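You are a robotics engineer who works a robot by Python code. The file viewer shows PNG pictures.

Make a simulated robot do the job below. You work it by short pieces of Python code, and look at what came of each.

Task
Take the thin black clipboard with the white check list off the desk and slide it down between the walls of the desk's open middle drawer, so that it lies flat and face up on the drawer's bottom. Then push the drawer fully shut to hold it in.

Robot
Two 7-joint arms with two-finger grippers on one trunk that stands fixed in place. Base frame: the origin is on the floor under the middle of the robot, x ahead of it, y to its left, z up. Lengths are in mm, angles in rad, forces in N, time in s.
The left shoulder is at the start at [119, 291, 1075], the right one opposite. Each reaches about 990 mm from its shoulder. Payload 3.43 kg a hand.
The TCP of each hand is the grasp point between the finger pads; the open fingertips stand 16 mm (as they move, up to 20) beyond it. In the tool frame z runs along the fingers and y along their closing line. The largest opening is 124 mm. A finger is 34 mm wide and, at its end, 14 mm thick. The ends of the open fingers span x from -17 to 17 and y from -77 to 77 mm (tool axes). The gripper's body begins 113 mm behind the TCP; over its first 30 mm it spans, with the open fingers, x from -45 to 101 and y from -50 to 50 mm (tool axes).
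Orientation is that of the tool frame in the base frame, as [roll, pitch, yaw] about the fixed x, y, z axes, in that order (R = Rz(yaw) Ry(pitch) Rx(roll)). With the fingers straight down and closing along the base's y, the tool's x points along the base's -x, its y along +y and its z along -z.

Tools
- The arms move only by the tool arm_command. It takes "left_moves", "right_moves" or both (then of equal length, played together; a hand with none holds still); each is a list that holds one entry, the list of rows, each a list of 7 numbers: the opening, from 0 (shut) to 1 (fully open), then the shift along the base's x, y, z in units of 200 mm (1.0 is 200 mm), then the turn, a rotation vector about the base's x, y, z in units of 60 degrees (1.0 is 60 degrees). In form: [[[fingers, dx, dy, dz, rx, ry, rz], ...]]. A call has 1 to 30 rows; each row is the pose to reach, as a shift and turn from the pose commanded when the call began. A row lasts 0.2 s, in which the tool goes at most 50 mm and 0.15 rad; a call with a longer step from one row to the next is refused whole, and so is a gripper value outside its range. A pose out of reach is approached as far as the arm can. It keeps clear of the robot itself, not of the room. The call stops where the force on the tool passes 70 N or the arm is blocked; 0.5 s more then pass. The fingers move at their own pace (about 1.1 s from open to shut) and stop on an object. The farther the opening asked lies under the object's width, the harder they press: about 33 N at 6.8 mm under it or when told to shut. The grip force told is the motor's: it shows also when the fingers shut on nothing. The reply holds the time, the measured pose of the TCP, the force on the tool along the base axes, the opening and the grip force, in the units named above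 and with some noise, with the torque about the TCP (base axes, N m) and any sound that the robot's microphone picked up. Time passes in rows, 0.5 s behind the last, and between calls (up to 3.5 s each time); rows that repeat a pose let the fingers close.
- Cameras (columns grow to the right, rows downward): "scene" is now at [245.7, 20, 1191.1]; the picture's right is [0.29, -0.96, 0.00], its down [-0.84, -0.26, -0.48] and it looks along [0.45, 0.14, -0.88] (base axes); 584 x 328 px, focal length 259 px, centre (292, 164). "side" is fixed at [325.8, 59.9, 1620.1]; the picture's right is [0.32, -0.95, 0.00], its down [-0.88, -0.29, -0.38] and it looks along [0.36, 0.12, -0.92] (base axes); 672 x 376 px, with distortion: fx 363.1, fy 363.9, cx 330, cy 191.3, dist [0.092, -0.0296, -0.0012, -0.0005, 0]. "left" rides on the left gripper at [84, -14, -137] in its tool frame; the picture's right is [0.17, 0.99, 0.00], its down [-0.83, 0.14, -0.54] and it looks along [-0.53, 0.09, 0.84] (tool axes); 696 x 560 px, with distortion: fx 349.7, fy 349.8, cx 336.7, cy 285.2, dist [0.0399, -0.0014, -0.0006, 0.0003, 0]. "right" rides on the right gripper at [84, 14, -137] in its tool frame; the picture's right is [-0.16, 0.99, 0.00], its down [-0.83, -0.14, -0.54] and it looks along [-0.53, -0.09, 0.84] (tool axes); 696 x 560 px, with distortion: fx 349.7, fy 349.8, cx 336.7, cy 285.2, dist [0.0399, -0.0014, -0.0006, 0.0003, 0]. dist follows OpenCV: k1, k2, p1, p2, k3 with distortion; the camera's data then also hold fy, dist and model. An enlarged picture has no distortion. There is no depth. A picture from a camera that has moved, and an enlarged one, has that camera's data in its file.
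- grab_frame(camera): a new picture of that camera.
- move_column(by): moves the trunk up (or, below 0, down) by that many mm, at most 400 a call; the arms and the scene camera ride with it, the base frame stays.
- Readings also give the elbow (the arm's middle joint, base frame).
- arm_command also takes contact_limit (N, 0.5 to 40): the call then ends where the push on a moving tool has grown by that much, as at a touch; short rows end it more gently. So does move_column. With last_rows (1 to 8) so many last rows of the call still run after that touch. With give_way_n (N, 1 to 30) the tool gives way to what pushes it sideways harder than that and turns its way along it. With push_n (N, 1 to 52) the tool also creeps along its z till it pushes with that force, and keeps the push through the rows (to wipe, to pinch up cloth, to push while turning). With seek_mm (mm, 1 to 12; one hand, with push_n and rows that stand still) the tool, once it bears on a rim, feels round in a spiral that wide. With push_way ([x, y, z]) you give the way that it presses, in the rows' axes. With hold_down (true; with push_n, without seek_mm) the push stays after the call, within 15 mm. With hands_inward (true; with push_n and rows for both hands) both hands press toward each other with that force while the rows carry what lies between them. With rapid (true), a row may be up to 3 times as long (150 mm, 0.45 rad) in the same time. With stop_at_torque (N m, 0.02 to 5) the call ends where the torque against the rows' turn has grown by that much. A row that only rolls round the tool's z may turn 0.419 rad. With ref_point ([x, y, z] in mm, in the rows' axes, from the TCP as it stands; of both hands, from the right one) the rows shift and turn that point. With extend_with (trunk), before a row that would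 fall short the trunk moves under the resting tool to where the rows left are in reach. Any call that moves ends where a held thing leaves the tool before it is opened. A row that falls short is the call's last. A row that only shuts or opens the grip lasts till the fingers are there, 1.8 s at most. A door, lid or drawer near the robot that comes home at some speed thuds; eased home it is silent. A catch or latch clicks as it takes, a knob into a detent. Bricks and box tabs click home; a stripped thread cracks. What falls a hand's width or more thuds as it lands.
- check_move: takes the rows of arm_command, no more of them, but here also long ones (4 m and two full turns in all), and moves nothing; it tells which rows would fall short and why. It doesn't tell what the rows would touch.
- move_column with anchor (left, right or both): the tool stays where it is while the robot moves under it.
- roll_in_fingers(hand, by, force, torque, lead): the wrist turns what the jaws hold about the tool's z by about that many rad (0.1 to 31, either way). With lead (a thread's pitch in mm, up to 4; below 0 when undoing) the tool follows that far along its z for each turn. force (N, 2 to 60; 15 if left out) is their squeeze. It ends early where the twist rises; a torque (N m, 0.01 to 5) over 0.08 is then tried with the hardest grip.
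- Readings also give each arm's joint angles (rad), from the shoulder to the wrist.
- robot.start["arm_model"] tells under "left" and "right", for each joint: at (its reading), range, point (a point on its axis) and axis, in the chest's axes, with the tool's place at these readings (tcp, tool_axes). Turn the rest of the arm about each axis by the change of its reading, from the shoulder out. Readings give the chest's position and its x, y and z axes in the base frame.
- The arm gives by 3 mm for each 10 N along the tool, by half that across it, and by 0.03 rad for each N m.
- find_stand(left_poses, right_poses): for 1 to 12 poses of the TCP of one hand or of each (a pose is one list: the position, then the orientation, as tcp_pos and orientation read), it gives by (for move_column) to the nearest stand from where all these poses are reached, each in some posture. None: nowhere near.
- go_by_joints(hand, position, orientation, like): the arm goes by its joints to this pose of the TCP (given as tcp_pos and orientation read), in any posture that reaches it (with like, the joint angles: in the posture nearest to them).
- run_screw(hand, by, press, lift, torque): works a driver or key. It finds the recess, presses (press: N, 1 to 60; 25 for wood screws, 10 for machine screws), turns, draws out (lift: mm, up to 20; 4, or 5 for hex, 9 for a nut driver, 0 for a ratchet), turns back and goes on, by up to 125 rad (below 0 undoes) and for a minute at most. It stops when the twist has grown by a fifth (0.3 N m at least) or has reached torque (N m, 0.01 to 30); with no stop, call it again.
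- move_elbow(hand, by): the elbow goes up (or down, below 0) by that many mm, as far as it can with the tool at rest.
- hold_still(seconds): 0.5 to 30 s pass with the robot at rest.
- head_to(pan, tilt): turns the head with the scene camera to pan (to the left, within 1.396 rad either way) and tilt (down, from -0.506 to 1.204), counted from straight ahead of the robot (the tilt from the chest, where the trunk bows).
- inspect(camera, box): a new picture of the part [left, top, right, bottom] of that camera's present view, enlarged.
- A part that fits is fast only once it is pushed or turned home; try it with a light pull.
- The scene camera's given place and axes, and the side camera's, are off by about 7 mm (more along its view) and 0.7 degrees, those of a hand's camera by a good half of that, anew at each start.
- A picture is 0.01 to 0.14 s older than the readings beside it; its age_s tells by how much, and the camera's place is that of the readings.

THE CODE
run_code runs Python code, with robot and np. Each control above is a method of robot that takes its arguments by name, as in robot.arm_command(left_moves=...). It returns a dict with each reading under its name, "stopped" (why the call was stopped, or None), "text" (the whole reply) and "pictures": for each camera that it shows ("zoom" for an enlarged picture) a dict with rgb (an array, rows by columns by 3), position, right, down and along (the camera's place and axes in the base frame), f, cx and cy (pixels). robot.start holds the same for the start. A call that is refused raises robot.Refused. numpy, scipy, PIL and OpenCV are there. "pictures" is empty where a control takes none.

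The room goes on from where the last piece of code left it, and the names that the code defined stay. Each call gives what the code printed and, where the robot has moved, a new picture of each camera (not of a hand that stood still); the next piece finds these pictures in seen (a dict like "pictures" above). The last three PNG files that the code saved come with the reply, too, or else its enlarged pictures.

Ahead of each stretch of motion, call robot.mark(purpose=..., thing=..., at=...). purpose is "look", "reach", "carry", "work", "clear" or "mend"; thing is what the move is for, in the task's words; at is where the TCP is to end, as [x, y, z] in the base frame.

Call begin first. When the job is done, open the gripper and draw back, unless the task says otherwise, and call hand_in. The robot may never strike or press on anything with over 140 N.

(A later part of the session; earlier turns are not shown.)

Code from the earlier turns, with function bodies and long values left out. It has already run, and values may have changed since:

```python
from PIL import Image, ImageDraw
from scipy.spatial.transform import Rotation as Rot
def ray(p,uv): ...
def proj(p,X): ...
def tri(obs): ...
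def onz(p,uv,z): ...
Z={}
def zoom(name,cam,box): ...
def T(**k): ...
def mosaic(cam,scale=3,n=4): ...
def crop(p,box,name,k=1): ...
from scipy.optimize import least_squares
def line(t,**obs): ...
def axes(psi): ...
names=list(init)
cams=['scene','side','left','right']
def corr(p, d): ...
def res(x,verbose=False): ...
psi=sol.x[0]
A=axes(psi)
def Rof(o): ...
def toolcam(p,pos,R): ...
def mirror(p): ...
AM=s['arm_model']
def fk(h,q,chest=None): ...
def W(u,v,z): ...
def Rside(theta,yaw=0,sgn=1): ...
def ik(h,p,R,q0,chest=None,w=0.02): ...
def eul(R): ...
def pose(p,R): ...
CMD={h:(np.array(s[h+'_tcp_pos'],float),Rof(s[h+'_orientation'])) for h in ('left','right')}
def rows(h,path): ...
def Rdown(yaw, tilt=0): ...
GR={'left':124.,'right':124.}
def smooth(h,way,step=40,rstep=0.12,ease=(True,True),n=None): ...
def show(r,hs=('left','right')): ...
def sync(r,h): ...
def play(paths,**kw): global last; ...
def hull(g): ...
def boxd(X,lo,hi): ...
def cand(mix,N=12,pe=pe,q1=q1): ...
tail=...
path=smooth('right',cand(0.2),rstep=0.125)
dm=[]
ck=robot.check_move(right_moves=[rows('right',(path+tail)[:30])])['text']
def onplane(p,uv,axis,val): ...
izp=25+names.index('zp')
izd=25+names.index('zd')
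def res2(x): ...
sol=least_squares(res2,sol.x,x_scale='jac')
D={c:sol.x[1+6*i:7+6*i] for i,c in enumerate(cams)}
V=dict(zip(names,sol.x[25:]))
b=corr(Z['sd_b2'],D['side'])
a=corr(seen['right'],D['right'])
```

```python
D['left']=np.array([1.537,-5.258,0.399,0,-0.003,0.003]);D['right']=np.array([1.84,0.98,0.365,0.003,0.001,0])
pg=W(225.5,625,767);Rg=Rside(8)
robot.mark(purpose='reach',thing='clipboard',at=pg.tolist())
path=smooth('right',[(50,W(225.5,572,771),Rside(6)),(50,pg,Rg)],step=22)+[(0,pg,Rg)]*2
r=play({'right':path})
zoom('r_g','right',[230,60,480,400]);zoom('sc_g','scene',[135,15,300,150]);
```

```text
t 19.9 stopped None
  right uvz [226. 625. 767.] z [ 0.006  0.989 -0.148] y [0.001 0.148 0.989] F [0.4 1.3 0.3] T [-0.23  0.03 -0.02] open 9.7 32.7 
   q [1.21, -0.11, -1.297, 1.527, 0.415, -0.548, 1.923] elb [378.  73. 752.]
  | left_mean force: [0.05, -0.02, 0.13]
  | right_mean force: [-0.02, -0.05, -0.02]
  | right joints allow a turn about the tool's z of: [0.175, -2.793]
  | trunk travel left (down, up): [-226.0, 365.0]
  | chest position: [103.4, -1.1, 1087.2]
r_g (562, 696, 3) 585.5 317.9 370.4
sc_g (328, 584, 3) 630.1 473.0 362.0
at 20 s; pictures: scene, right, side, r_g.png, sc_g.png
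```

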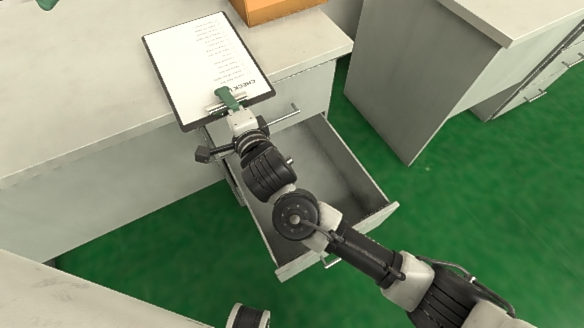

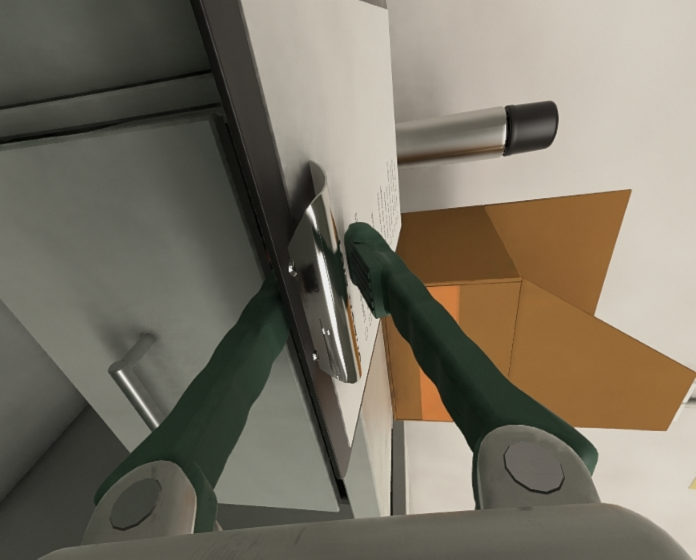

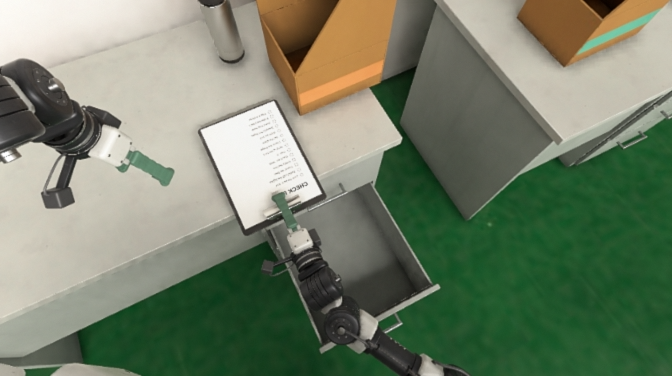

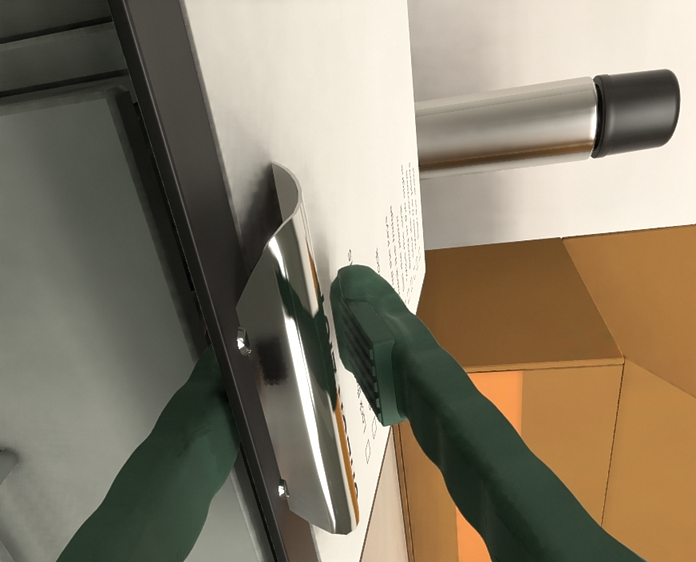

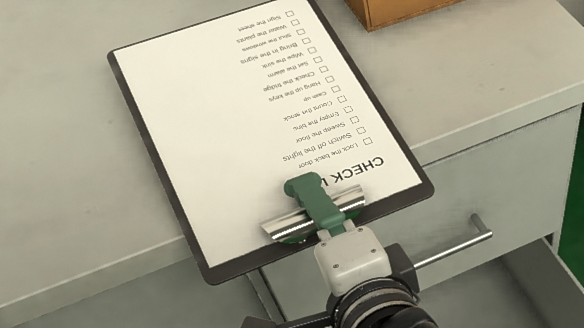

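```python
BP=dict(NL=(-104.7,0,0),NR=(104.7,0,0),FL=(-104.7,296,0),FR=(104.7,296,0),rL=(-22,-10,1),rR=(22,-10,1))
def fitboard(obs,x0):
    def f(x):
        R=Rot.from_rotvec(x[3:]).as_matrix();r=[]
        for p,k,uv in obs:
            o_,d=ray(p,uv);X=A@(x[:3]+R@np.array(BP[k],float));r+=list(np.cross(X-o_,d))
        return np.array(r)
    so=least_squares(f,x0);return so.x,np.linalg.norm(so.fun.reshape(-1,3),axis=1)
sc=corr(Z['sc_g'],D['scene']);rr=corr(seen['right'],D['right']);rg=corr(Z['r_g'],D['right']);sd_=corr(seen['side'],D['side'])
obs=[(sc,'NL',(210,267)),(sc,'NR',(421,181)),(sc,'FL',(113,52)),(rr,'FL',(386,8)),(rr,'FR',(401,228)),(rr,'NR',(351,448)),(rg,'rL',(243,342)),(rg,'rR',(283,490)),(sd_,'FR',(274,101)),(sd_,'FL',(201,130)),(sd_,'NL',(246,228)),(sd_,'NR',(318,193))]
xb,e=fitboard(obs,np.r_[226,602,766,0.1,0,0]);print(xb[:3],np.degrees(xb[3:]),e)
def intool(xb,r):
    Rt=Rof(r['right_orientation']);pt=np.array(r['right_tcp_pos'])
    return Rt.T@(A@xb[:3]-pt),Rt.T@A@Rot.from_rotvec(xb[3:]).as_matrix()
bt,bR=intool(xb,last);print(bt,bR)
corn=np.array([(x,y,-3.5) for x in (-114,114) for y in (-19,303)],float)@bR.T+bt;print(corn)
```

```text
[224.746 605.126 762.354] [ 5.812 -0.292  0.135] [1.908 1.458 0.454 3.387 1.303 1.416 0.385 0.56  2.404 2.441 4.006 7.917]
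[  1.157  -7.536 -19.015] [[-1.     0.009  0.004]
 [ 0.006  0.247  0.969]
 [ 0.007  0.969 -0.247]]
[[ 114.974  -16.345  -37.381]
 [ 117.724   63.206  274.625]
 [-113.016  -14.899  -35.74 ]
 [-110.265   64.651  276.267]]
at 20 s; pictures: none, as the robot has not moved
```

```python
for nm,ps in [('lay',[(W(360,540,420),42),(W(360,500,360),50),(W(360,485,312),58)]),('push0',[(W(360,235,450),40)]),('push1',[(W(360,665,450),35)]),('push1b',[(W(360,665,450),42)])]:
    print(nm,robot.find_stand(right_poses=[pose(p,Rside(t)) for p,t in ps])['text'])
BG=np.array([(x,y,z) for x in (-114,0,114) for y in np.linspace(-19,303,30) for z in (-3.5,0)],float)@bR.T+bt
OBS=dict(desk=((-900,651,735),(601,1300,764)),front1=((160,670,493),(562,690,735)),handle1=((294,627,598),(426,671,612)),front2=((160,272,253),(562,294,484)),wallL=((165,286,270),(175,900,463)),wallR=((546,286,270),(556,900,463)),bottom=((165,286,260),(556,900,278)),box=((375,840,760),(660,1060,1100)),handle2=((294,230,375),(426,274,389)))
def clear(path,board=True,obs=None):
    out={}
    for g,p,R in path:
        H=np.r_[hull(g),[(x,y,z) for x in (-50,0,50) for y in (-55,55) for z in np.arange(-200,-300,-15)],[(0,y,z) for y in (-50,50) for z in np.arange(-113,-200,-10)]]
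        for nm,X in (('hand',H),('board',BG))[:1+board]:
            X=(X@R.T+p)@A
            for k,(lo,hi) in (obs or OBS).items(): out[nm+':'+k]=min(out.get(nm+':'+k,999),round(float(boxd(X,lo,hi).min())))
    return {k:v for k,v in out.items() if v<80}
way=[(0,W(236,595,786),Rside(10)),(0,W(330,405,800),Rside(15)),(0,W(360,335,785),Rside(24)),(0,W(362,350,715),Rside(40))]
path=smooth('right',way,step=32,rstep=0.08)
print(len(path),clear(path[2:]))
print(robot.check_move(right_moves=[rows('right',path+[(0,W(362,350,615),Rside(40)),(0,W(362,480,480),Rside(46))])])['text'])
q=np.array(last['right_joint angles'])
for g,p,R in path[::2]+path[-1:]:
    q,ep,er=ik('right',p,R,q);pts=fk('right',q)[2];print((A.T@p).round(),q,round(ep,1),'elb',pts[3].round(),'j5',pts[4].round())
```

```text
lay by: -200.0
push0 by: 0.0
push1 by: -200.0
push1b by: -200.0
17 {'hand:desk': 66, 'board:desk': 9, 'board:front1': 42, 'board:handle1': 24, 'board:box': 11}
every row is in reach
[228. 617. 773.] [ 1.205 -0.088 -1.297  1.57   0.413 -0.567  1.919] 0.0 elb [ 316. -226.  750.] j5 [385.  41. 780.]
[245. 575. 789.] [ 1.187  0.011 -1.286  1.77   0.407 -0.7    1.892] 0.0 elb [ 313. -264.  743.] j5 [372.   1. 798.]
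[271. 521. 795.] [ 1.155  0.148 -1.275  1.964  0.404 -0.773  1.882] 0.0 elb [ 303. -317.  737.] j5 [355. -54. 806.]
[299. 468. 799.] [ 1.125  0.294 -1.26   2.13   0.387 -0.812  1.9  ] 0.0 elb [ 289. -373.  739.] j5 [ 340. -110.  812.]
[326. 414. 800.] [ 1.103  0.454 -1.246  2.278  0.354 -0.84   1.955] 0.0 elb [ 275. -432.  752.] j5 [ 324. -168.  821.]
[350. 360. 795.] [ 1.117  0.63  -1.25   2.412  0.28  -0.895  2.082] 0.0 elb [ 267. -492.  782.] j5 [ 313. -225.  839.]
[360. 335. 776.] [ 1.28   0.724 -1.315  2.456  0.031 -1.018  2.431] 0.0 elb [ 300. -522.  825.] j5 [ 332. -250.  867.]
[361. 341. 738.] [ 1.486  0.674 -1.379  2.383 -0.429 -1.067  2.956] 0.1 elb [ 354. -506.  858.] j5 [ 376. -232.  893.]
[362. 350. 715.] [ 1.131  0.471 -0.866  2.308 -0.979 -1.085  3.002] 0.2 elb [ 291. -443.  766.] j5 [ 395. -217.  888.]
[362. 350. 715.] [ 1.097  0.441 -0.812  2.306 -1.038 -1.09   3.002] 0.0 elb [ 284. -433.  757.] j5 [ 395. -217.  889.]
at 20 s; pictures: scene, side
```

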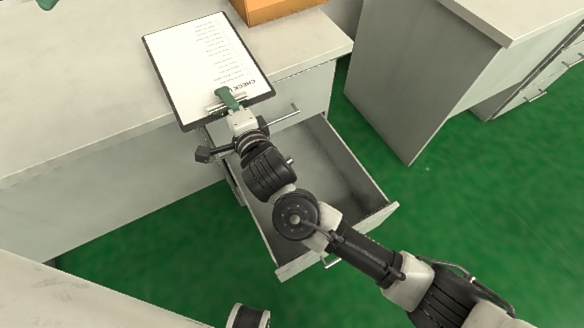

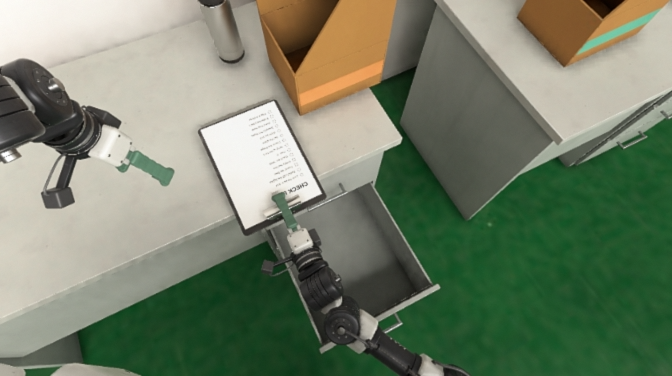

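```python
way=[(0,W(228,590,790),Rside(9)),(0,W(250,510,800),Rside(11)),(0,W(320,385,796),Rside(14)),(0,W(354,335,772),Rside(18)),(0,W(361,328,720),Rside(26))]
path=smooth('right',way,step=32,rstep=0.08)
cl=clear(path[1:]);print(len(path),cl)
ck=robot.check_move(right_moves=[rows('right',path)])['text'];print(ck)
if ck.startswith('every') and min(cl.values())>=14:
    robot.mark(purpose='carry',thing='clipboard',at=W(361,540,420).tolist())
    r=play({'right':path})
```

```text
15 {'hand:desk': 38, 'hand:front1': 65, 'board:desk': 17, 'board:front1': 51, 'board:handle1': 50, 'board:box': 30}
every row is in reach
t 23.4 stopped None
  right uvz [361.2 327.8 720.4] z [ 0.002  0.897 -0.442] y [0.003 0.442 0.897] F [ 0.4  0.5 -2.4] T [-0.22 -0.02  0.01] open 9.7 33.2 
   q [1.112, 0.73, -1.347, 2.354, 0.279, -0.841, 2.143] elb [ 552. -187.  801.]
  | right joints allow a turn about the tool's z of: [0.873, -5.061]
  | trunk travel left (down, up): [-226.0, 365.0]
  | chest position: [103.4, -0.7, 1087.9]
at 23 s; pictures: scene, right, side
```

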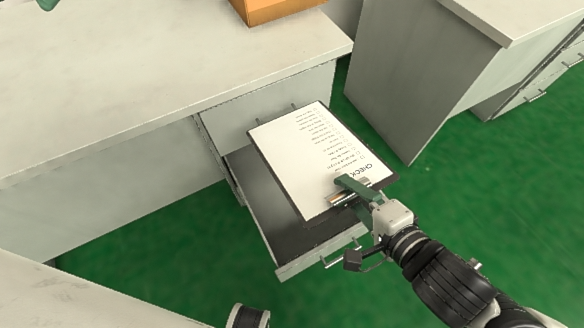

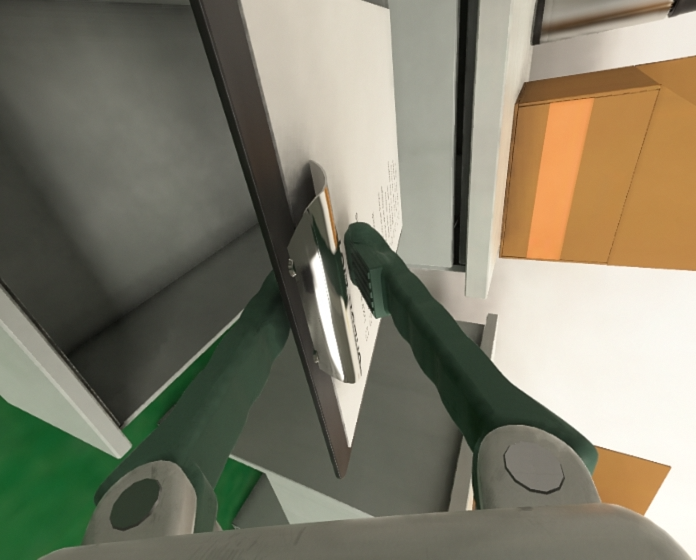

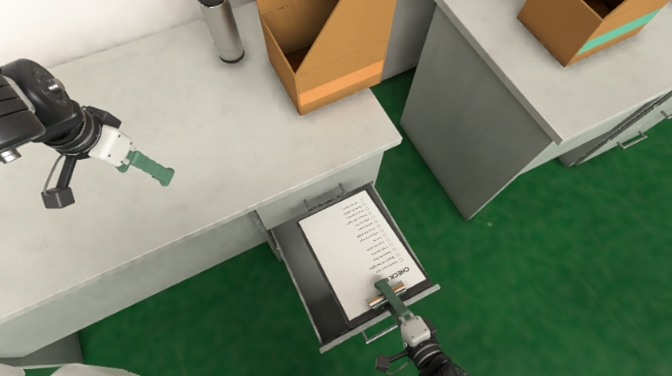

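```python
robot.mark(purpose='carry',thing='clipboard',at=W(361,540,420).tolist())
r=robot.move_column(by=-120);last=r;show(r);print(r['chest axes'])
sync(r,'left');sync(r,'right')
```

```text
t 25.4 stopped None
  left uvz [ 18.6 689.8 906.3] z [ 0.116  0.112 -0.987] y [-0.703  0.711 -0.003] F [-0.1 -0.9  0.1] T [-0.04 -0.   -0.05] open 68.5 0.0 
   q [0.81, 2.258, 0.38, 2.086, -1.34, 0.672, 2.344] elb [-285.  537. 1194.]
  right uvz [361.4 328.1 601.1] z [ 0.002  0.898 -0.44 ] y [0.002 0.44  0.898] F [ 0.  -0.1 -1.2] T [-0.2  -0.04  0.  ] open 9.7 32.6 
   q [0.714, 0.539, -0.82, 2.452, -0.021, -0.892, 1.911] elb [ 438. -224.  600.]
  | trunk travel left (down, up): [-106.0, 485.0]
  | chest position: [142.4, -0.5, 956.9]
[[0.7028, 0.0001, -0.7114], [0.0, 1.0, 0.0], [0.7114, 0.0, 0.7028]]
at 25 s; pictures: scene, right, left, side
```

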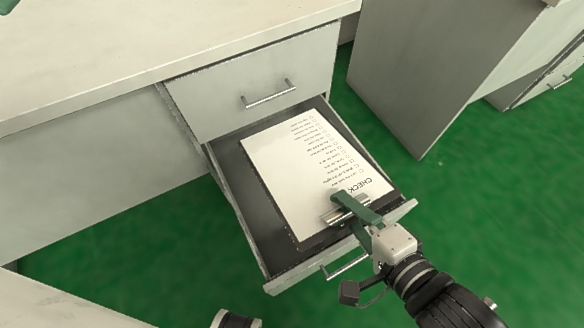

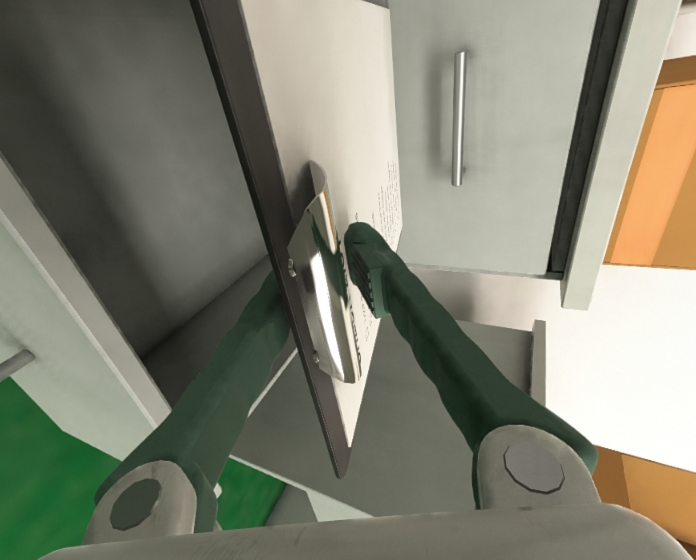

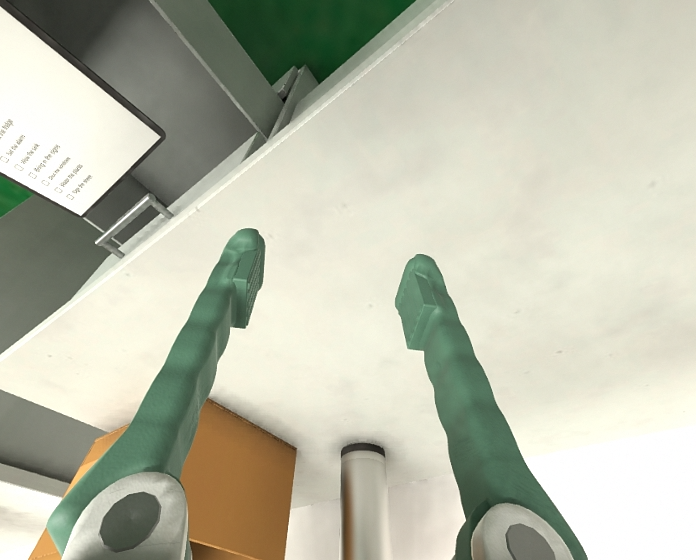

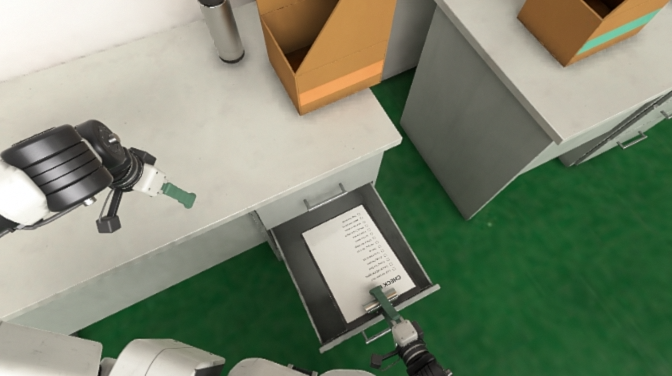

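```python
chest=(np.array(last['chest position']),np.array(last['chest axes']))
def armclear(path,q=None,verbose=False):
    q=np.array(last['right_joint angles']) if q is None else q;m=999
    for g,p,R in path:
        q,ep,er=ik('right',p,R,q,chest);pts=fk('right',q,chest)[2]@A
        X=np.vstack([np.linspace(pts[i],pts[i+1],12) for i in (3,4,5)])
        d=min(boxd(X,*OBS[k]).min() for k in OBS);m=min(m,d)
        if verbose: print((A.T@p).round(),q,round(ep,1),round(d),'elb',pts[3].round())
    return m
way=[(0,W(361,365,570),Rside(33)),(0,W(361,430,505),Rside(39)),(0,W(361,500,440),Rside(40))]
path=smooth('right',way,step=28,rstep=0.07)
cl=clear(path);ac=armclear(path,verbose=True);print(len(path),cl,ac)
ck=robot.check_move(right_moves=[rows('right',path+[(0,W(361,545,405),Rside(40)),(50,W(361,490,312),Rside(60))])])['text'];print(ck)
if ck.startswith('every') and min(cl.values())>=20 and ac>85:
    r=play({'right':path})
    zoom('r_in','right',[330,0,600,330])
```

```text
[361. 334. 596.] [ 0.746  0.526 -0.831  2.434 -0.048 -0.921  1.945] 0.0 226 elb [ 444. -212.  597.]
[361. 346. 586.] [ 0.806  0.501 -0.848  2.398 -0.106 -0.976  2.012] 0.0 217 elb [ 452. -191.  594.]
[361. 366. 569.] [ 0.878  0.455 -0.862  2.327 -0.199 -1.028  2.104] 0.0 200 elb [ 458. -162.  589.]
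[361. 385. 551.] [ 0.92   0.407 -0.868  2.249 -0.255 -1.045  2.144] 0.0 182 elb [ 456. -138.  585.]
[361. 404. 531.] [ 0.95   0.361 -0.875  2.166 -0.281 -1.047  2.153] 0.0 164 elb [ 452. -118.  582.]
[361. 422. 513.] [ 0.975  0.322 -0.89   2.081 -0.269 -1.029  2.135] 0.0 147 elb [ 448. -101.  580.]
[361. 441. 494.] [ 0.999  0.288 -0.912  1.993 -0.233 -0.994  2.103] 0.0 130 elb [445. -86. 579.]
[361. 461. 476.] [ 1.023  0.253 -0.932  1.901 -0.201 -0.953  2.076] 0.0 115 elb [442. -70. 578.]
[361. 480. 458.] [ 1.048  0.216 -0.95   1.806 -0.174 -0.908  2.054] 0.0 104 elb [438. -53. 578.]
[361. 493. 446.] [ 1.065  0.19  -0.96   1.739 -0.157 -0.874  2.041] 0.0 100 elb [436. -41. 579.]
[361. 500. 440.] [ 1.074  0.176 -0.965  1.705 -0.15  -0.857  2.035] 0.0 99 elb [434. -36. 579.]
11 {'hand:front2': 46, 'board:front1': 40, 'board:handle1': 70, 'board:wallL': 68, 'board:wallR': 72, 'board:bottom': 34} 98.79236240244583
every row is in reach
t 28.1 stopped None
  right uvz [361.8 500.5 439. ] z [ 0.003  0.768 -0.641] y [-0.003  0.641  0.768] F [ 0.8  0.2 -2.3] T [-0.25 -0.01 -0.01] open 9.7 32.6 
   q [1.075, 0.182, -0.974, 1.707, -0.14, -0.852, 2.032] elb [436. -37. 579.]
  | right joints allow a turn about the tool's z of: [1.396, -6.283]
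  | trunk travel left (down, up): [-106.0, 485.0]
  | chest position: [142.6, -0.4, 957.4]
r_in (562, 696, 3) 609.1 129.4 483.8
at 28 s; pictures: scene, right, side, r_in.png
```

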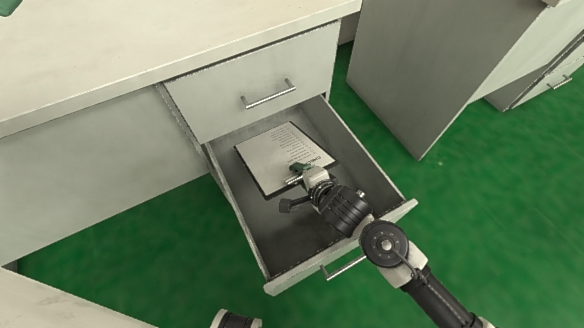

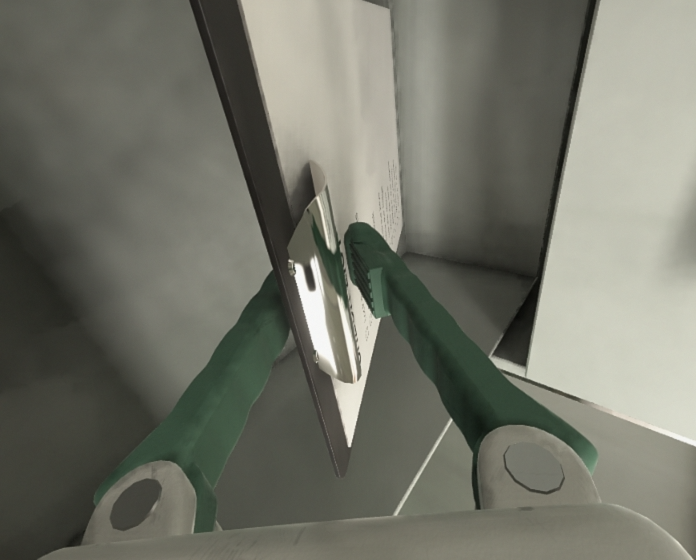

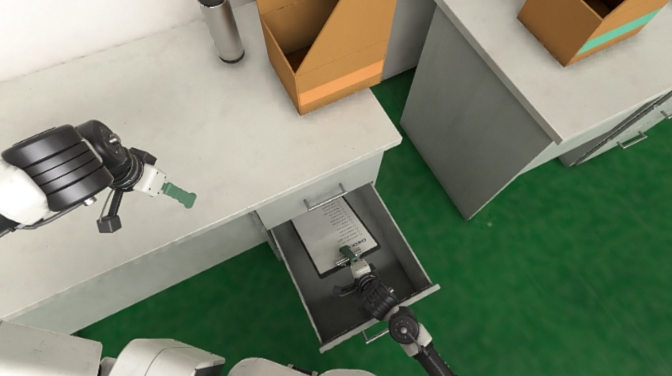

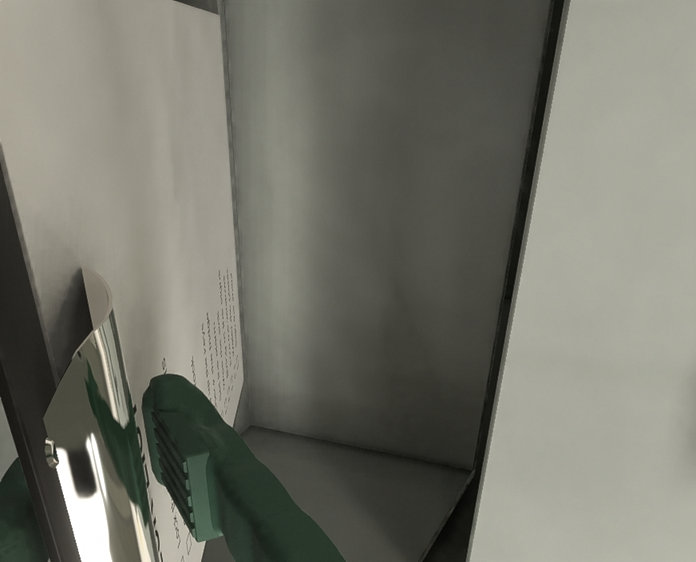

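```python
a=corr(Z['r_in'],D['right'])
print('back bottom corner',onplane(a,(250,426),0,547),onplane(a,(250,426),2,277))
print('back top corner',onplane(a,(473,470),0,547),onplane(a,(473,470),2,462))
print('back bottom edge',onplane(a,(226,5),2,277),'top edge',onplane(a,(552,2),2,462))
print('front1 bottom',onplane(a,(569,2),1,671),onplane(a,(470,560),1,671))
zoom('sc_in','scene',[200,90,430,300])
R=Rof(last['right_orientation']);print((corn@R.T+last['right_tcp_pos'])@A)
```

```text
back bottom corner [547.    825.883 275.164] [545.135 822.946 277.   ]
back top corner [547.    829.065 458.457] [535.269 810.456 462.   ]
back bottom edge [241.193 826.208 277.   ] top edge [274.583 814.646 462.   ]
front1 bottom [276.755 671.    493.623] [499.258 671.    493.742]
sc_in (328, 584, 3) 405.1 256.1 115.6
[[246.749 461.281 449.933]
 [244.542 751.833 311.158]
 [474.736 463.476 450.904]
 [472.529 754.028 312.129]]
at 28 s; pictures: sc_in.png
```

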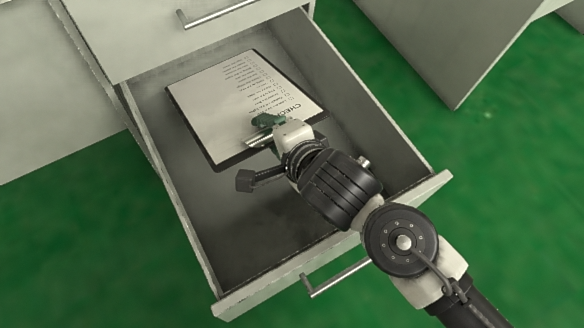

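```python
def frot(g): return 12.9-np.degrees(np.arcsin((g/2+0.3-37.8)/105.2))
def fpt(g,y,z,side=-1):
    a=np.radians(-frot(g));c,s_=np.cos(a),np.sin(a);dy,dz=y-37.8,z+102.5
    return np.array([0,side*(37.8+dy*c+dz*s_),-102.5-dy*s_+dz*c])
def hull(g):
    P_=[fpt(g,y,z,sy)+[x,0,0] for y,z in [(66.5,16),(72,16),(77,9),(55.6,-20.5),(73,-20),(64,-60),(50,-100)] for x in (-17,17) for sy in (-1,1)]
    P_+=[(x,y,z) for x in (-45,45) for y in (-50,50) for z in (-113,-150,-190)]
    P_+=[(x,y,z) for x in (70,115) for y in (-10,38) for z in (-120,-170)]
    return np.array(P_,float)
def laypose(phi,g,th,c,vF=812,zF=276,verbose=True):
    ph=np.radians(phi);d=np.array([0,np.cos(ph),-np.sin(ph)]);nrm=np.array([0,np.sin(ph),np.cos(ph)])
    E=np.array([361.5,vF,zF])-322*d
    b=fpt(g,55.6,-20.5);t=fpt(g,66.5,16);e=(t-b)/np.linalg.norm(t-b)
    R=Rside(th);Rl=A.T@R
    p=(E-c*d-Rl@b) if c<0 else (E-Rl@(b+c*e))
    if verbose:
        H=hull(g)@Rl.T+p;cn=Rl.T@(np.array([361.5,287,484])-p)
        print((phi,g,th,c),'tcp',p.round(1),'edge',E[1:].round(),'lowest',H[:,2].min().round(1),'pad slope',round(th+16.6-frot(g)),'upper tip over board',((Rl@fpt(g,66.5,16,1)+p-E)@nrm).round(),'panel in tool',cn[1:].round())
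    return (g,A@p,R)
lay=[laypose(*k) for k in [(25.7,9.7,40,-14),(21,45,41,-14),(16,66,44,-12),(11,70,49,-7),(6.5,70,54,1),(4,70,57,18),(1.5,70,60,36)]]
print(armclear(lay,verbose=True))
sc=corr(Z['sc_in'],D['scene']);im=Image.fromarray(sc['rgb']).resize((584*2,328*2),Image.LANCZOS);d=ImageDraw.Draw(im)
p,R,pts,ax=fk('right',last['right_joint angles'],chest)
for i in (4,5,6):
    uv=proj(sc,pts[i])*2;d.ellipse([uv[0]-4,uv[1]-4,uv[0]+4,uv[1]+4],fill='red');d.text(tuple(uv+5),str(i+1),fill='yellow')
    d.line([tuple(proj(sc,pts[i]+k*ax[i])*2) for k in (-60,60)],fill='cyan');print(i+1,A.T@pts[i],A.T@ax[i])
im.save('ov.png')
```

```text
(25.7, 9.7, 40, -14) tcp [361.5 559.1 403.1] edge [522. 416.] lowest 383.8 pad slope 26 upper tip over board 3.0 panel in tool [-113. -260.]
(21, 45, 41, -14) tcp [361.5 555.6 392.3] edge [511. 391.] lowest 356.2 pad slope 37 upper tip over board 31.0 panel in tool [-107. -263.]
(16, 66, 44, -12) tcp [361.5 550.6 372.4] edge [502. 365.] lowest 328.5 pad slope 45 upper tip over board 42.0 panel in tool [-103. -267.]
(11, 70, 49, -7) tcp [361.5 541.3 344.9] edge [496. 337.] lowest 301.7 pad slope 51 upper tip over board 33.0 panel in tool [-101. -272.]
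(6.5, 70, 54, 1) tcp [361.5 530.7 318.7] edge [492. 312.] lowest 277.3 pad slope 56 upper tip over board 21.0 panel in tool [-100. -277.]
(4, 70, 57, 18) tcp [361.5 521.  317.3] edge [491. 298.] lowest 277.1 pad slope 59 upper tip over board 27.0 panel in tool [-105. -267.]
(1.5, 70, 60, 36) tcp [361.5 512.9 317.6] edge [490. 284.] lowest 278.7 pad slope 62 upper tip over board 36.0 panel in tool [-112. -257.]
[362. 559. 403.] [ 1.16   0.049 -0.988  1.415 -0.118 -0.721  2.009] 0.0 79 elb [421.  21. 589.]
[362. 556. 392.] [ 1.157  0.048 -0.99   1.395 -0.121 -0.717  2.009] 0.0 73 elb [420.  21. 589.]
[362. 551. 372.] [ 1.161  0.033 -0.986  1.349 -0.145 -0.733  2.016] 0.0 65 elb [417.  26. 590.]
[362. 541. 345.] [ 1.167  0.009 -0.973  1.281 -0.19  -0.771  2.026] 0.0 57 elb [412.  34. 591.]
[362. 531. 319.] [ 1.175 -0.018 -0.959  1.21  -0.233 -0.807  2.033] 0.0 51 elb [407.  43. 593.]
[362. 521. 317.] [ 1.171 -0.022 -0.936  1.224 -0.279 -0.871  2.047] 0.0 56 elb [406.  43. 593.]
[362. 513. 318.] [ 1.169 -0.031 -0.908  1.232 -0.328 -0.937  2.059] 0.0 63 elb [403.  45. 593.]
50.65739659944144
5 [387.67  235.732 588.686] [ 0.297  0.201 -0.934]
6 [360.571 310.91  596.294] [0.893 0.287 0.346]
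7 [360.595 353.107 561.002] [ 0.001  0.768 -0.641]
at 28 s; pictures: ov.png
```

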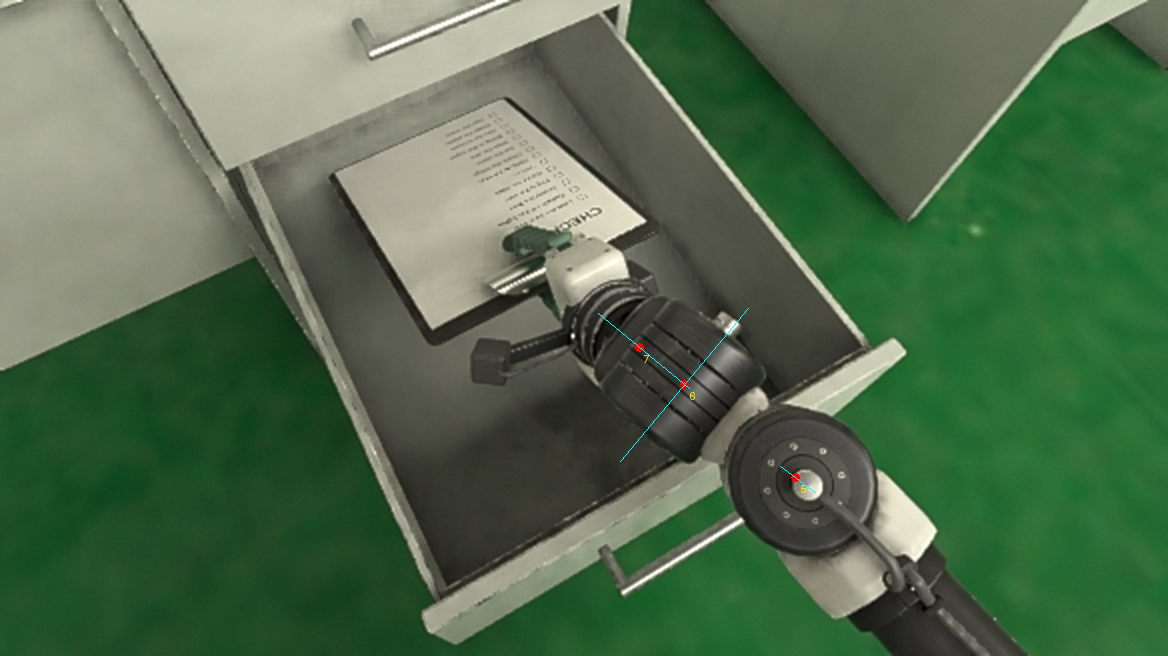

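```python
def cyl(c,a,r,h):
    a=a/np.linalg.norm(a);e1=np.cross(a,[0.3,0.5,0.81]);e1/=np.linalg.norm(e1);e2=np.cross(a,e1)
    return np.array([c+k*a+rr*(np.cos(t)*e1+np.sin(t)*e2) for k in np.linspace(-h,h,7) for rr in (r/2,r) for t in np.linspace(0,2*np.pi,20)])
def wristclear(q,obs=None):
    p,R,pts,ax=fk('right',q,chest);pts=pts@A;ax=ax@A
    X=np.vstack([cyl(pts[4],ax[4],44,46),cyl(pts[4],ax[4],10,58),cyl(pts[5],ax[5],44,46),cyl(pts[5],ax[5],10,58),cyl((pts[3]+pts[4])/2,pts[4]-pts[3],42,135)])
    return min(boxd(X,*b).min() for b in (obs or OBS).values())
def ikz(p,R,q0,ze):
    lo,hi=np.array(AM['right']['range']).T
    def f(q):
        a,b,pts,_=fk('right',q,chest)
        return np.r_[(a-p)/100,Rot.from_matrix(b@R.T).as_rotvec()*2,(pts[3][2]-ze)/1000,0.002*(q-q0)]
    r=least_squares(f,np.clip(q0,lo+1e-3,hi-1e-3),bounds=(lo,hi));return r.x
for dth in (0,6,12):
    L=[laypose(k[0],k[1],k[2]+dth*min(1,i/3),k[3],vF=818,verbose=False) for i,k in enumerate([(25.7,9.7,40,-14),(21,45,41,-14),(16,66,44,-12),(11,70,49,-7),(7,70,54,1),(4.5,70,57,18),(1.5,70,60,36)])]
    qq=np.array(last['right_joint angles'])
    for dz in (0,40,80,120,160,200,260):
        qq=ikz(*CMD['right'],qq,579+dz);q=qq.copy();cs=[]
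        for g,p,R in L:
            q,ep,er=ik('right',p,R,q,chest);cs.append(round(wristclear(q)))
        print(dth,dz,qq,cs,'end',q,(A.T@fk('right',q,chest)[2][3]).round())
```

```text
0 0 [ 1.07   0.174 -0.96   1.705 -0.15  -0.857  2.03 ] [21, 15, 9, 2, 0, 2, 6] end [ 1.177 -0.047 -0.902  1.208 -0.322 -0.932  2.047] [401.  51. 595.]
0 40 [ 1.31   0.283 -1.269  1.706 -0.113 -0.835  2.362] [27, 21, 15, 9, 8, 15, 21] end [ 1.346  0.025 -1.158  1.193 -0.453 -0.841  2.44 ] [454.  71. 622.]
0 80 [ 1.502  0.313 -1.511  1.707 -0.08  -0.823  2.598] [35, 29, 24, 22, 22, 30, 39] end [ 1.489  0.048 -1.381  1.185 -0.506 -0.753  2.72 ] [486.  94. 651.]
0 120 [ 1.672  0.304 -1.723  1.707 -0.047 -0.816  2.801] [47, 41, 38, 36, 39, 47, 53] end [ 1.616  0.043 -1.588  1.183 -0.519 -0.67   2.952] [505. 117. 680.]
0 160 [ 1.824  0.266 -1.916  1.707 -0.015 -0.813  2.99 ] [54, 49, 46, 45, 47, 49, 53] end [ 1.645  0.039 -1.636  1.183 -0.518 -0.651  3.002] [509. 123. 687.]
0 200 [ 1.838  0.262 -1.936  1.708 -0.005 -0.812  3.002] [54, 49, 46, 45, 47, 49, 53] end [ 1.645  0.039 -1.636  1.183 -0.518 -0.651  3.002] [509. 123. 687.]
0 260 [ 1.844  0.26  -1.949  1.708  0.006 -0.811  3.002] [54, 49, 46, 45, 47, 49, 53] end [ 1.645  0.039 -1.636  1.183 -0.518 -0.651  3.002] [509. 123. 687.]
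6 0 [ 1.07   0.174 -0.96   1.705 -0.15  -0.857  2.03 ] [21, 21, 20, 18, 14, 20, 26] end [ 1.215 -0.117 -0.845  1.116 -0.394 -1.025  2.049] [392.  78. 606.]
6 40 [ 1.31   0.283 -1.269  1.706 -0.113 -0.835  2.362] [27, 28, 29, 32, 33, 40, 47] end [ 1.372 -0.054 -1.08   1.084 -0.585 -0.906  2.458] [439.  98. 631.]
6 80 [ 1.502  0.313 -1.511  1.707 -0.08  -0.823  2.598] [35, 38, 43, 49, 52, 61, 70] end [ 1.51  -0.032 -1.307  1.066 -0.665 -0.78   2.751] [469. 120. 659.]
6 120 [ 1.672  0.304 -1.723  1.707 -0.047 -0.816  2.801] [47, 51, 57, 67, 70, 75, 81] end [ 1.634 -0.036 -1.524  1.061 -0.687 -0.66   2.987] [487. 141. 688.]
6 160 [ 1.824  0.266 -1.916  1.707 -0.015 -0.813  2.99 ] [54, 57, 62, 68, 71, 75, 81] end [ 1.642 -0.037 -1.538  1.061 -0.687 -0.652  3.002] [488. 143. 691.]
6 200 [ 1.838  0.262 -1.936  1.708 -0.005 -0.812  3.002] [54, 57, 62, 68, 71, 75, 81] end [ 1.642 -0.037 -1.538  1.061 -0.687 -0.652  3.002] [488. 143. 691.]
6 260 [ 1.844  0.26  -1.949  1.708  0.006 -0.811  3.002] [54, 57, 62, 68, 71, 75, 81] end [ 1.642 -0.037 -1.538  1.061 -0.687 -0.652  3.002] [488. 143. 691.]
12 0 [ 1.07   0.174 -0.96   1.705 -0.15  -0.857  2.03 ] [21, 26, 30, 37, 35, 42, 49] end [ 1.263 -0.192 -0.79   0.996 -0.438 -1.103  2.036] [383. 108. 620.]
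12 40 [ 1.31   0.283 -1.269  1.706 -0.113 -0.835  2.362] [27, 35, 45, 57, 57, 65, 74] end [ 1.409 -0.143 -1.006  0.938 -0.682 -0.961  2.453] [423. 128. 645.]
12 80 [ 1.502  0.313 -1.511  1.707 -0.08  -0.823  2.598] [35, 47, 61, 78, 79, 88, 97] end [ 1.542 -0.127 -1.241  0.903 -0.789 -0.795  2.754] [448. 149. 673.]
12 120 [ 1.672  0.304 -1.723  1.707 -0.047 -0.816  2.801] [47, 62, 78, 92, 95, 101, 108] end [ 1.657 -0.133 -1.472  0.891 -0.822 -0.634  2.991] [462. 169. 700.]
12 160 [ 1.824  0.266 -1.916  1.707 -0.015 -0.813  2.99 ] [54, 65, 77, 92, 95, 101, 108] end [ 1.662 -0.133 -1.484  0.891 -0.822 -0.626  3.002] [463. 170. 702.]
12 200 [ 1.838  0.262 -1.936  1.708 -0.005 -0.812  3.002] [54, 65, 77, 92, 95, 101, 108] end [ 1.662 -0.133 -1.484  0.891 -0.822 -0.626  3.002] [463. 170. 702.]
12 260 [ 1.844  0.26  -1.949  1.708  0.006 -0.811  3.002] [54, 65, 77, 92, 95, 101, 108] end [ 1.662 -0.133 -1.484  0.891 -0.822 -0.626  3.002] [463. 170. 702.]
at 28 s; pictures: none, as the robot has not moved
```

```python
g,p,R=laypose(27.7,9.7,42,-14,vF=816,zF=277)
robot.mark(purpose='carry',thing='clipboard',at=p.tolist())
r=robot.move_elbow(hand='right',by=100);last=r;show(r,('right',))
chest=(np.array(last['chest position']),np.array(last['chest axes']))
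path=smooth('right',[(0,p,R)],step=16,rstep=0.05)
q=np.array(last['right_joint angles']);cs=[]
for g_,p_,R_ in path: q,ep,er=ik('right',p_,R_,q,chest);cs.append(round(wristclear(q)))
print(cs,np.array(last['right_tcp_pos'])-CMD['right'][0])
if min(cs)>25 and not r['stopped'] and np.linalg.norm(np.array(last['right_tcp_pos'])-CMD['right'][0])<4:
    r=play({'right':path});print(wristclear(np.array(r['right_joint angles'])))
    zoom('r_in2','right',[330,0,600,330])
```

```text
(27.7, 9.7, 42, -14) tcp [361.5 567.7 412.8] edge [531. 427.] lowest 393.5 pad slope 28 upper tip over board 3.0 panel in tool [-135. -256.]
t 29.9 stopped None
  right uvz [361.6 500.  438.9] z [ 0.003  0.768 -0.641] y [-0.003  0.641  0.768] F [ 0.1  0.1 -2. ] T [-0.14 -0.03 -0.04] open 9.7 33.0 
   q [1.588, 0.314, -1.627, 1.71, -0.049, -0.82, 2.691] elb [571.  35. 679.]
  | trunk travel left (down, up): [-106.0, 485.0]
  | chest position: [142.6, -0.5, 957.2]
[52, 52, 55, 59, 59, 60, 61] [ 0.466 -0.418 -1.1  ]
t 31.8 stopped None
  right uvz [362.6 567.3 412. ] z [ 0.001  0.745 -0.667] y [-0.002  0.667  0.745] F [ 0.5 -0.5 -3. ] T [-0.21 -0.   -0.03] open 9.7 33.2 
   q [1.503, 0.136, -1.426, 1.403, -0.169, -0.716, 2.578] elb [514.  72. 651.]
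  | right joints allow a turn about the tool's z of: [1.571, -2.793]
  | trunk travel left (down, up): [-106.0, 485.0]
  | chest position: [143.5, -0.8, 957.4]
49.67290899012696
r_in2 (562, 696, 3) 609.1 129.4 483.8
at 32 s; pictures: scene, right, side, r_in2.png
```

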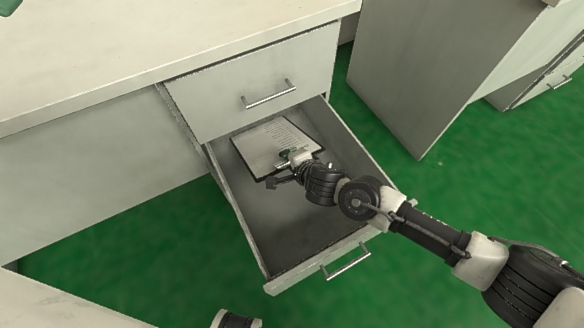

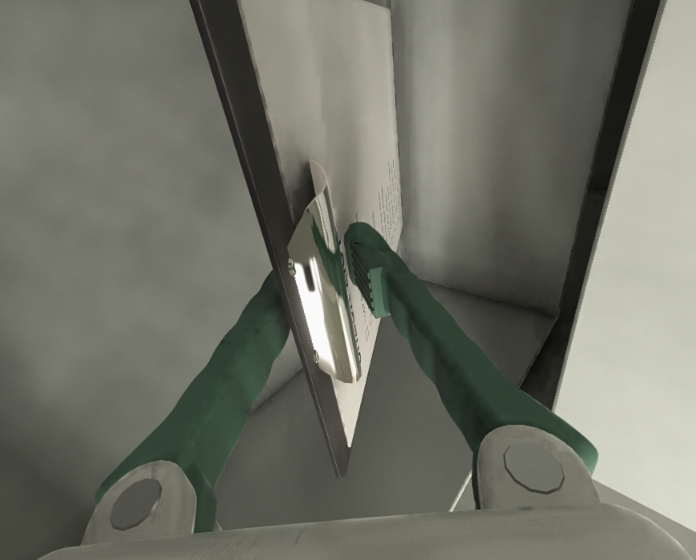

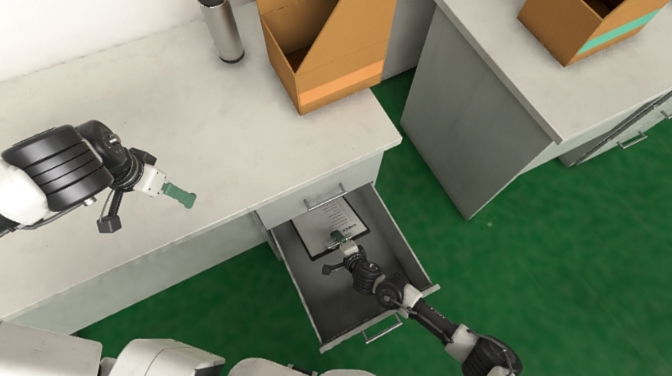

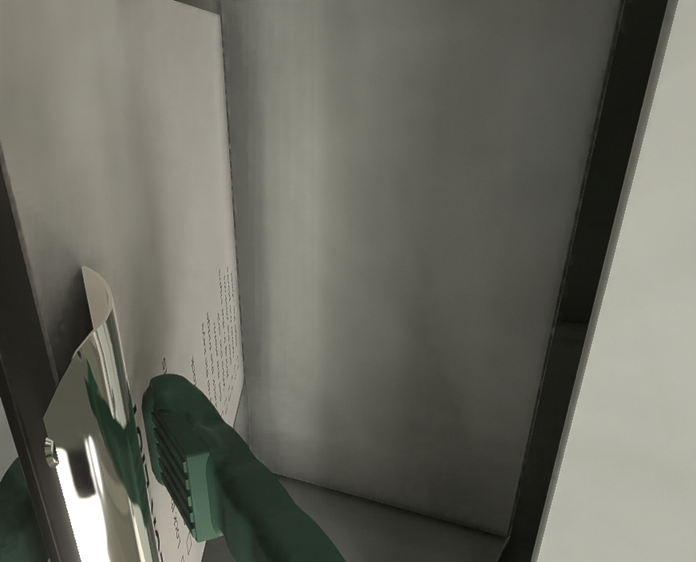

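```python
X,e=tri([(corr(Z['r_in'],D['right']),(473,470)),(corr(Z['r_in2'],D['right']),(508,538))]);print('back top corner',A.T@X,e)
chest=(np.array(last['chest position']),np.array(last['chest axes']))
L1=[laypose(*k,vF=816) for k in [(22,50,43,-14),(16,66,46,-12),(11,70,51,-8),(7.5,70,55,-2)]]
L2=[laypose(*k,vF=816) for k in [(4.7,70,58,18),(1.8,70,61,36)]]
first=[(22,)+CMD['right']];GR['right']=22
path=first+smooth('right',L1,step=11,rstep=0.04)
q=np.array(last['right_joint angles']);cs=[]
for g_,p_,R_ in path+L2: q,ep,er=ik('right',p_,R_,q,chest);cs.append(round(wristclear(q)))
ck=robot.check_move(right_moves=[rows('right',path+L2)])['text'];print(len(path),cs,ck)
if min(cs)>22 and ck.startswith('every'):
    robot.mark(purpose='carry',thing='clipboard',at=L1[-1][1].tolist())
    r=play({'right':path});print(wristclear(np.array(r['right_joint angles'])))
    zoom('sc_in3','scene',[200,90,430,300])
```

```text
back top corner [545.963 827.227 458.527] [0.3, 0.3]
(22, 50, 43, -14) tcp [361.5 562.9 397.9] edge [517. 397.] lowest 360.1 pad slope 40 upper tip over board 35.0 panel in tool [-125. -261.]
(16, 66, 46, -12) tcp [361.5 554.9 371.1] edge [506. 365.] lowest 328.0 pad slope 47 upper tip over board 39.0 panel in tool [-114. -267.]
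(11, 70, 51, -8) tcp [361.5 546.6 343.4] edge [500. 337.] lowest 300.9 pad slope 53 upper tip over board 30.0 panel in tool [-113. -273.]
(7.5, 70, 55, -2) tcp [361.5 538.  322.5] edge [497. 318.] lowest 281.5 pad slope 57 upper tip over board 20.0 panel in tool [-113. -276.]
(4.7, 70, 58, 18) tcp [361.5 525.6 320.7] edge [495. 302.] lowest 280.9 pad slope 60 upper tip over board 27.0 panel in tool [-116. -265.]
(1.8, 70, 61, 36) tcp [361.5 517.5 318.9] edge [494. 286.] lowest 280.5 pad slope 63 upper tip over board 35.0 panel in tool [-122. -256.]
12 [52, 50, 45, 39, 34, 30, 28, 28, 27, 26, 26, 26, 32, 40] every row is in reach
t 34.9 stopped None
  right uvz [361.7 539.7 321.3] z [-0.004  0.573 -0.82 ] y [-0.002  0.82   0.573] F [ 0.  -0.3 -1.5] T [ 0.08  0.04 -0.04] open 69.5 0.1 
   q [1.431, 0.044, -1.33, 1.173, -0.36, -0.719, 2.55] elb [473.  85. 638.]
  | right joints allow a turn about the tool's z of: [1.571, -6.283]
  | trunk travel left (down, up): [-106.0, 485.0]
  | chest position: [141.7, 0.4, 955.9]
21.31116882308352
sc_in3 (328, 584, 3) 405.1 256.1 115.6
at 35 s; pictures: scene, right, side, sc_in3.png
```

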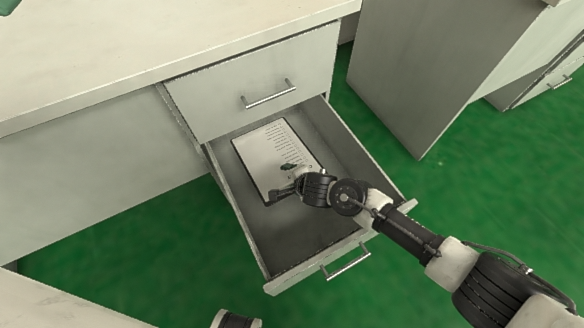

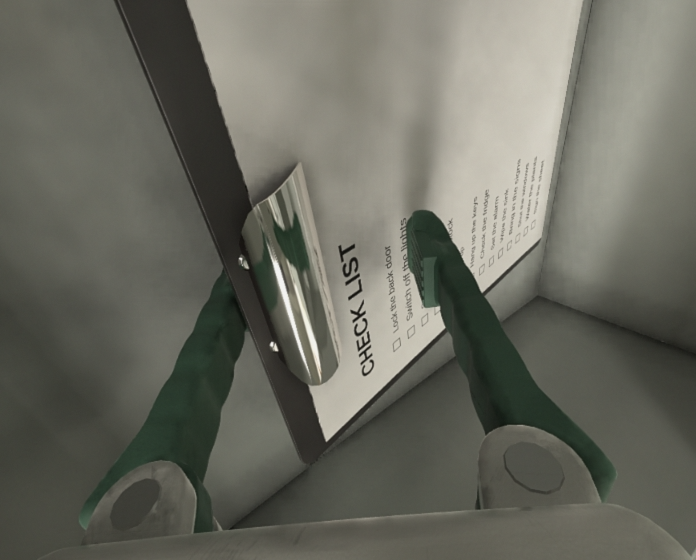

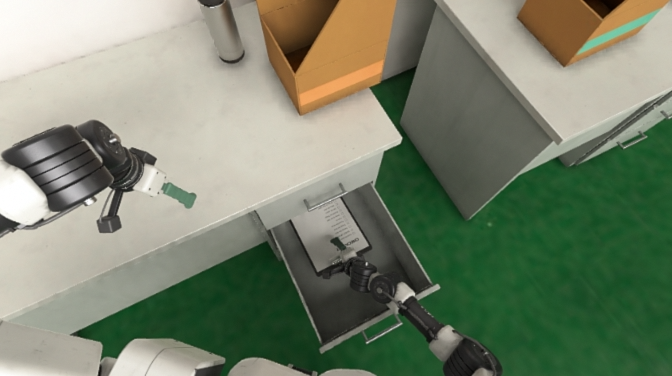

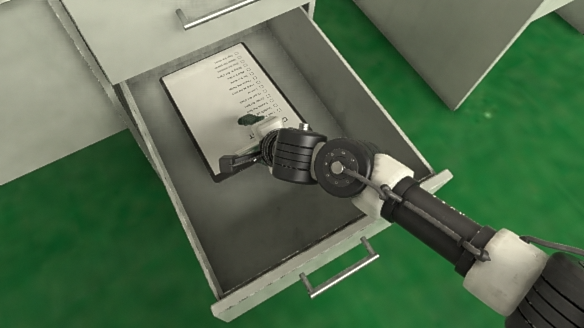

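```python
BP.update(c1=(79.9,69,0),c12=(79.9,270.6,0))
sc=corr(Z['sc_in3'],D['scene']);rr=corr(seen['right'],D['right'])
obs=[(sc,'FL',(163,77)),(sc,'FR',(241,43)),(rr,'FR',(540,239)),(rr,'NR',(326,443)),(rr,'rL',(244,262)),(rr,'rR',(274,346)),(rr,'c1',(397,345)),(rr,'c12',(533,224))]
xb,e=fitboard(obs,np.r_[361,516,318,-0.13,0,0]);print(xb[:3],np.degrees(xb[3:]),e)
print('back corner',onplane(rr,(537,296),0,546.5))
chest=(np.array(last['chest position']),np.array(last['chest axes']))
L2=[(70,W(361.5,526,320),Rside(59)),(70,W(361.5,513,317.5),Rside(63)),(70,W(361.5,497,316),Rside(67))]
for g,p,R in L2:
    H=(hull(g)@R.T+p)@A;print('lowest',H[:,2].min(),'tip',A.T@(R@fpt(g,66.5,16)+p),'upper tip',A.T@(R@fpt(g,66.5,16,1)+p))
path=smooth('right',L2,step=7,rstep=0.04)
q=np.array(last['right_joint angles']);cs=[]
for g_,p_,R_ in path: q,ep,er=ik('right',p_,R_,q,chest);cs.append(round(wristclear(q)))
ck=robot.check_move(right_moves=[rows('right',path)])['text'];print(len(path),cs,ck)
if min(cs)>18 and ck.startswith('every') and abs(xb[1]-516)<9:
    robot.mark(purpose='clear',thing='clipboard',at=L2[-1][1].tolist())
    r=play({'right':path});print(wristclear(np.array(r['right_joint angles'])))
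```

```text
[360.304 512.697 317.086] [-7.746  0.092  0.036] [2.467 1.888 1.54  1.664 1.583 1.395 0.784 2.608]
back corner [546.5   824.823 272.858]
lowest 280.68941600418566 tip [361.5   504.781 284.596] upper tip [361.5   567.222 322.115]
lowest 280.03540858459803 tip [361.5   489.363 283.663] upper tip [361.5   554.269 316.734]
lowest 280.56392488845864 tip [361.5   471.06  283.894] upper tip [361.5   538.115 312.357]
8 [23, 27, 33, 38, 42, 45, 47, 48] every row is in reach
t 36.8 stopped None
  right uvz [359.2 496.5 314.6] z [-0.002  0.394 -0.919] y [-0.005  0.919  0.394] F [-0.6 -0.  -2. ] T [ 0.04 -0.03  0.  ] open 69.5 0.5 
   q [1.381, 0.01, -1.14, 1.182, -0.66, -0.913, 2.587] elb [458.  84. 631.]
  | right joints allow a turn about the tool's z of: [1.571, -3.491]
  | trunk travel left (down, up): [-106.0, 485.0]
  | chest position: [141.6, 0.5, 955.9]
41.11618516722113
at 37 s; pictures: scene, right, side
```

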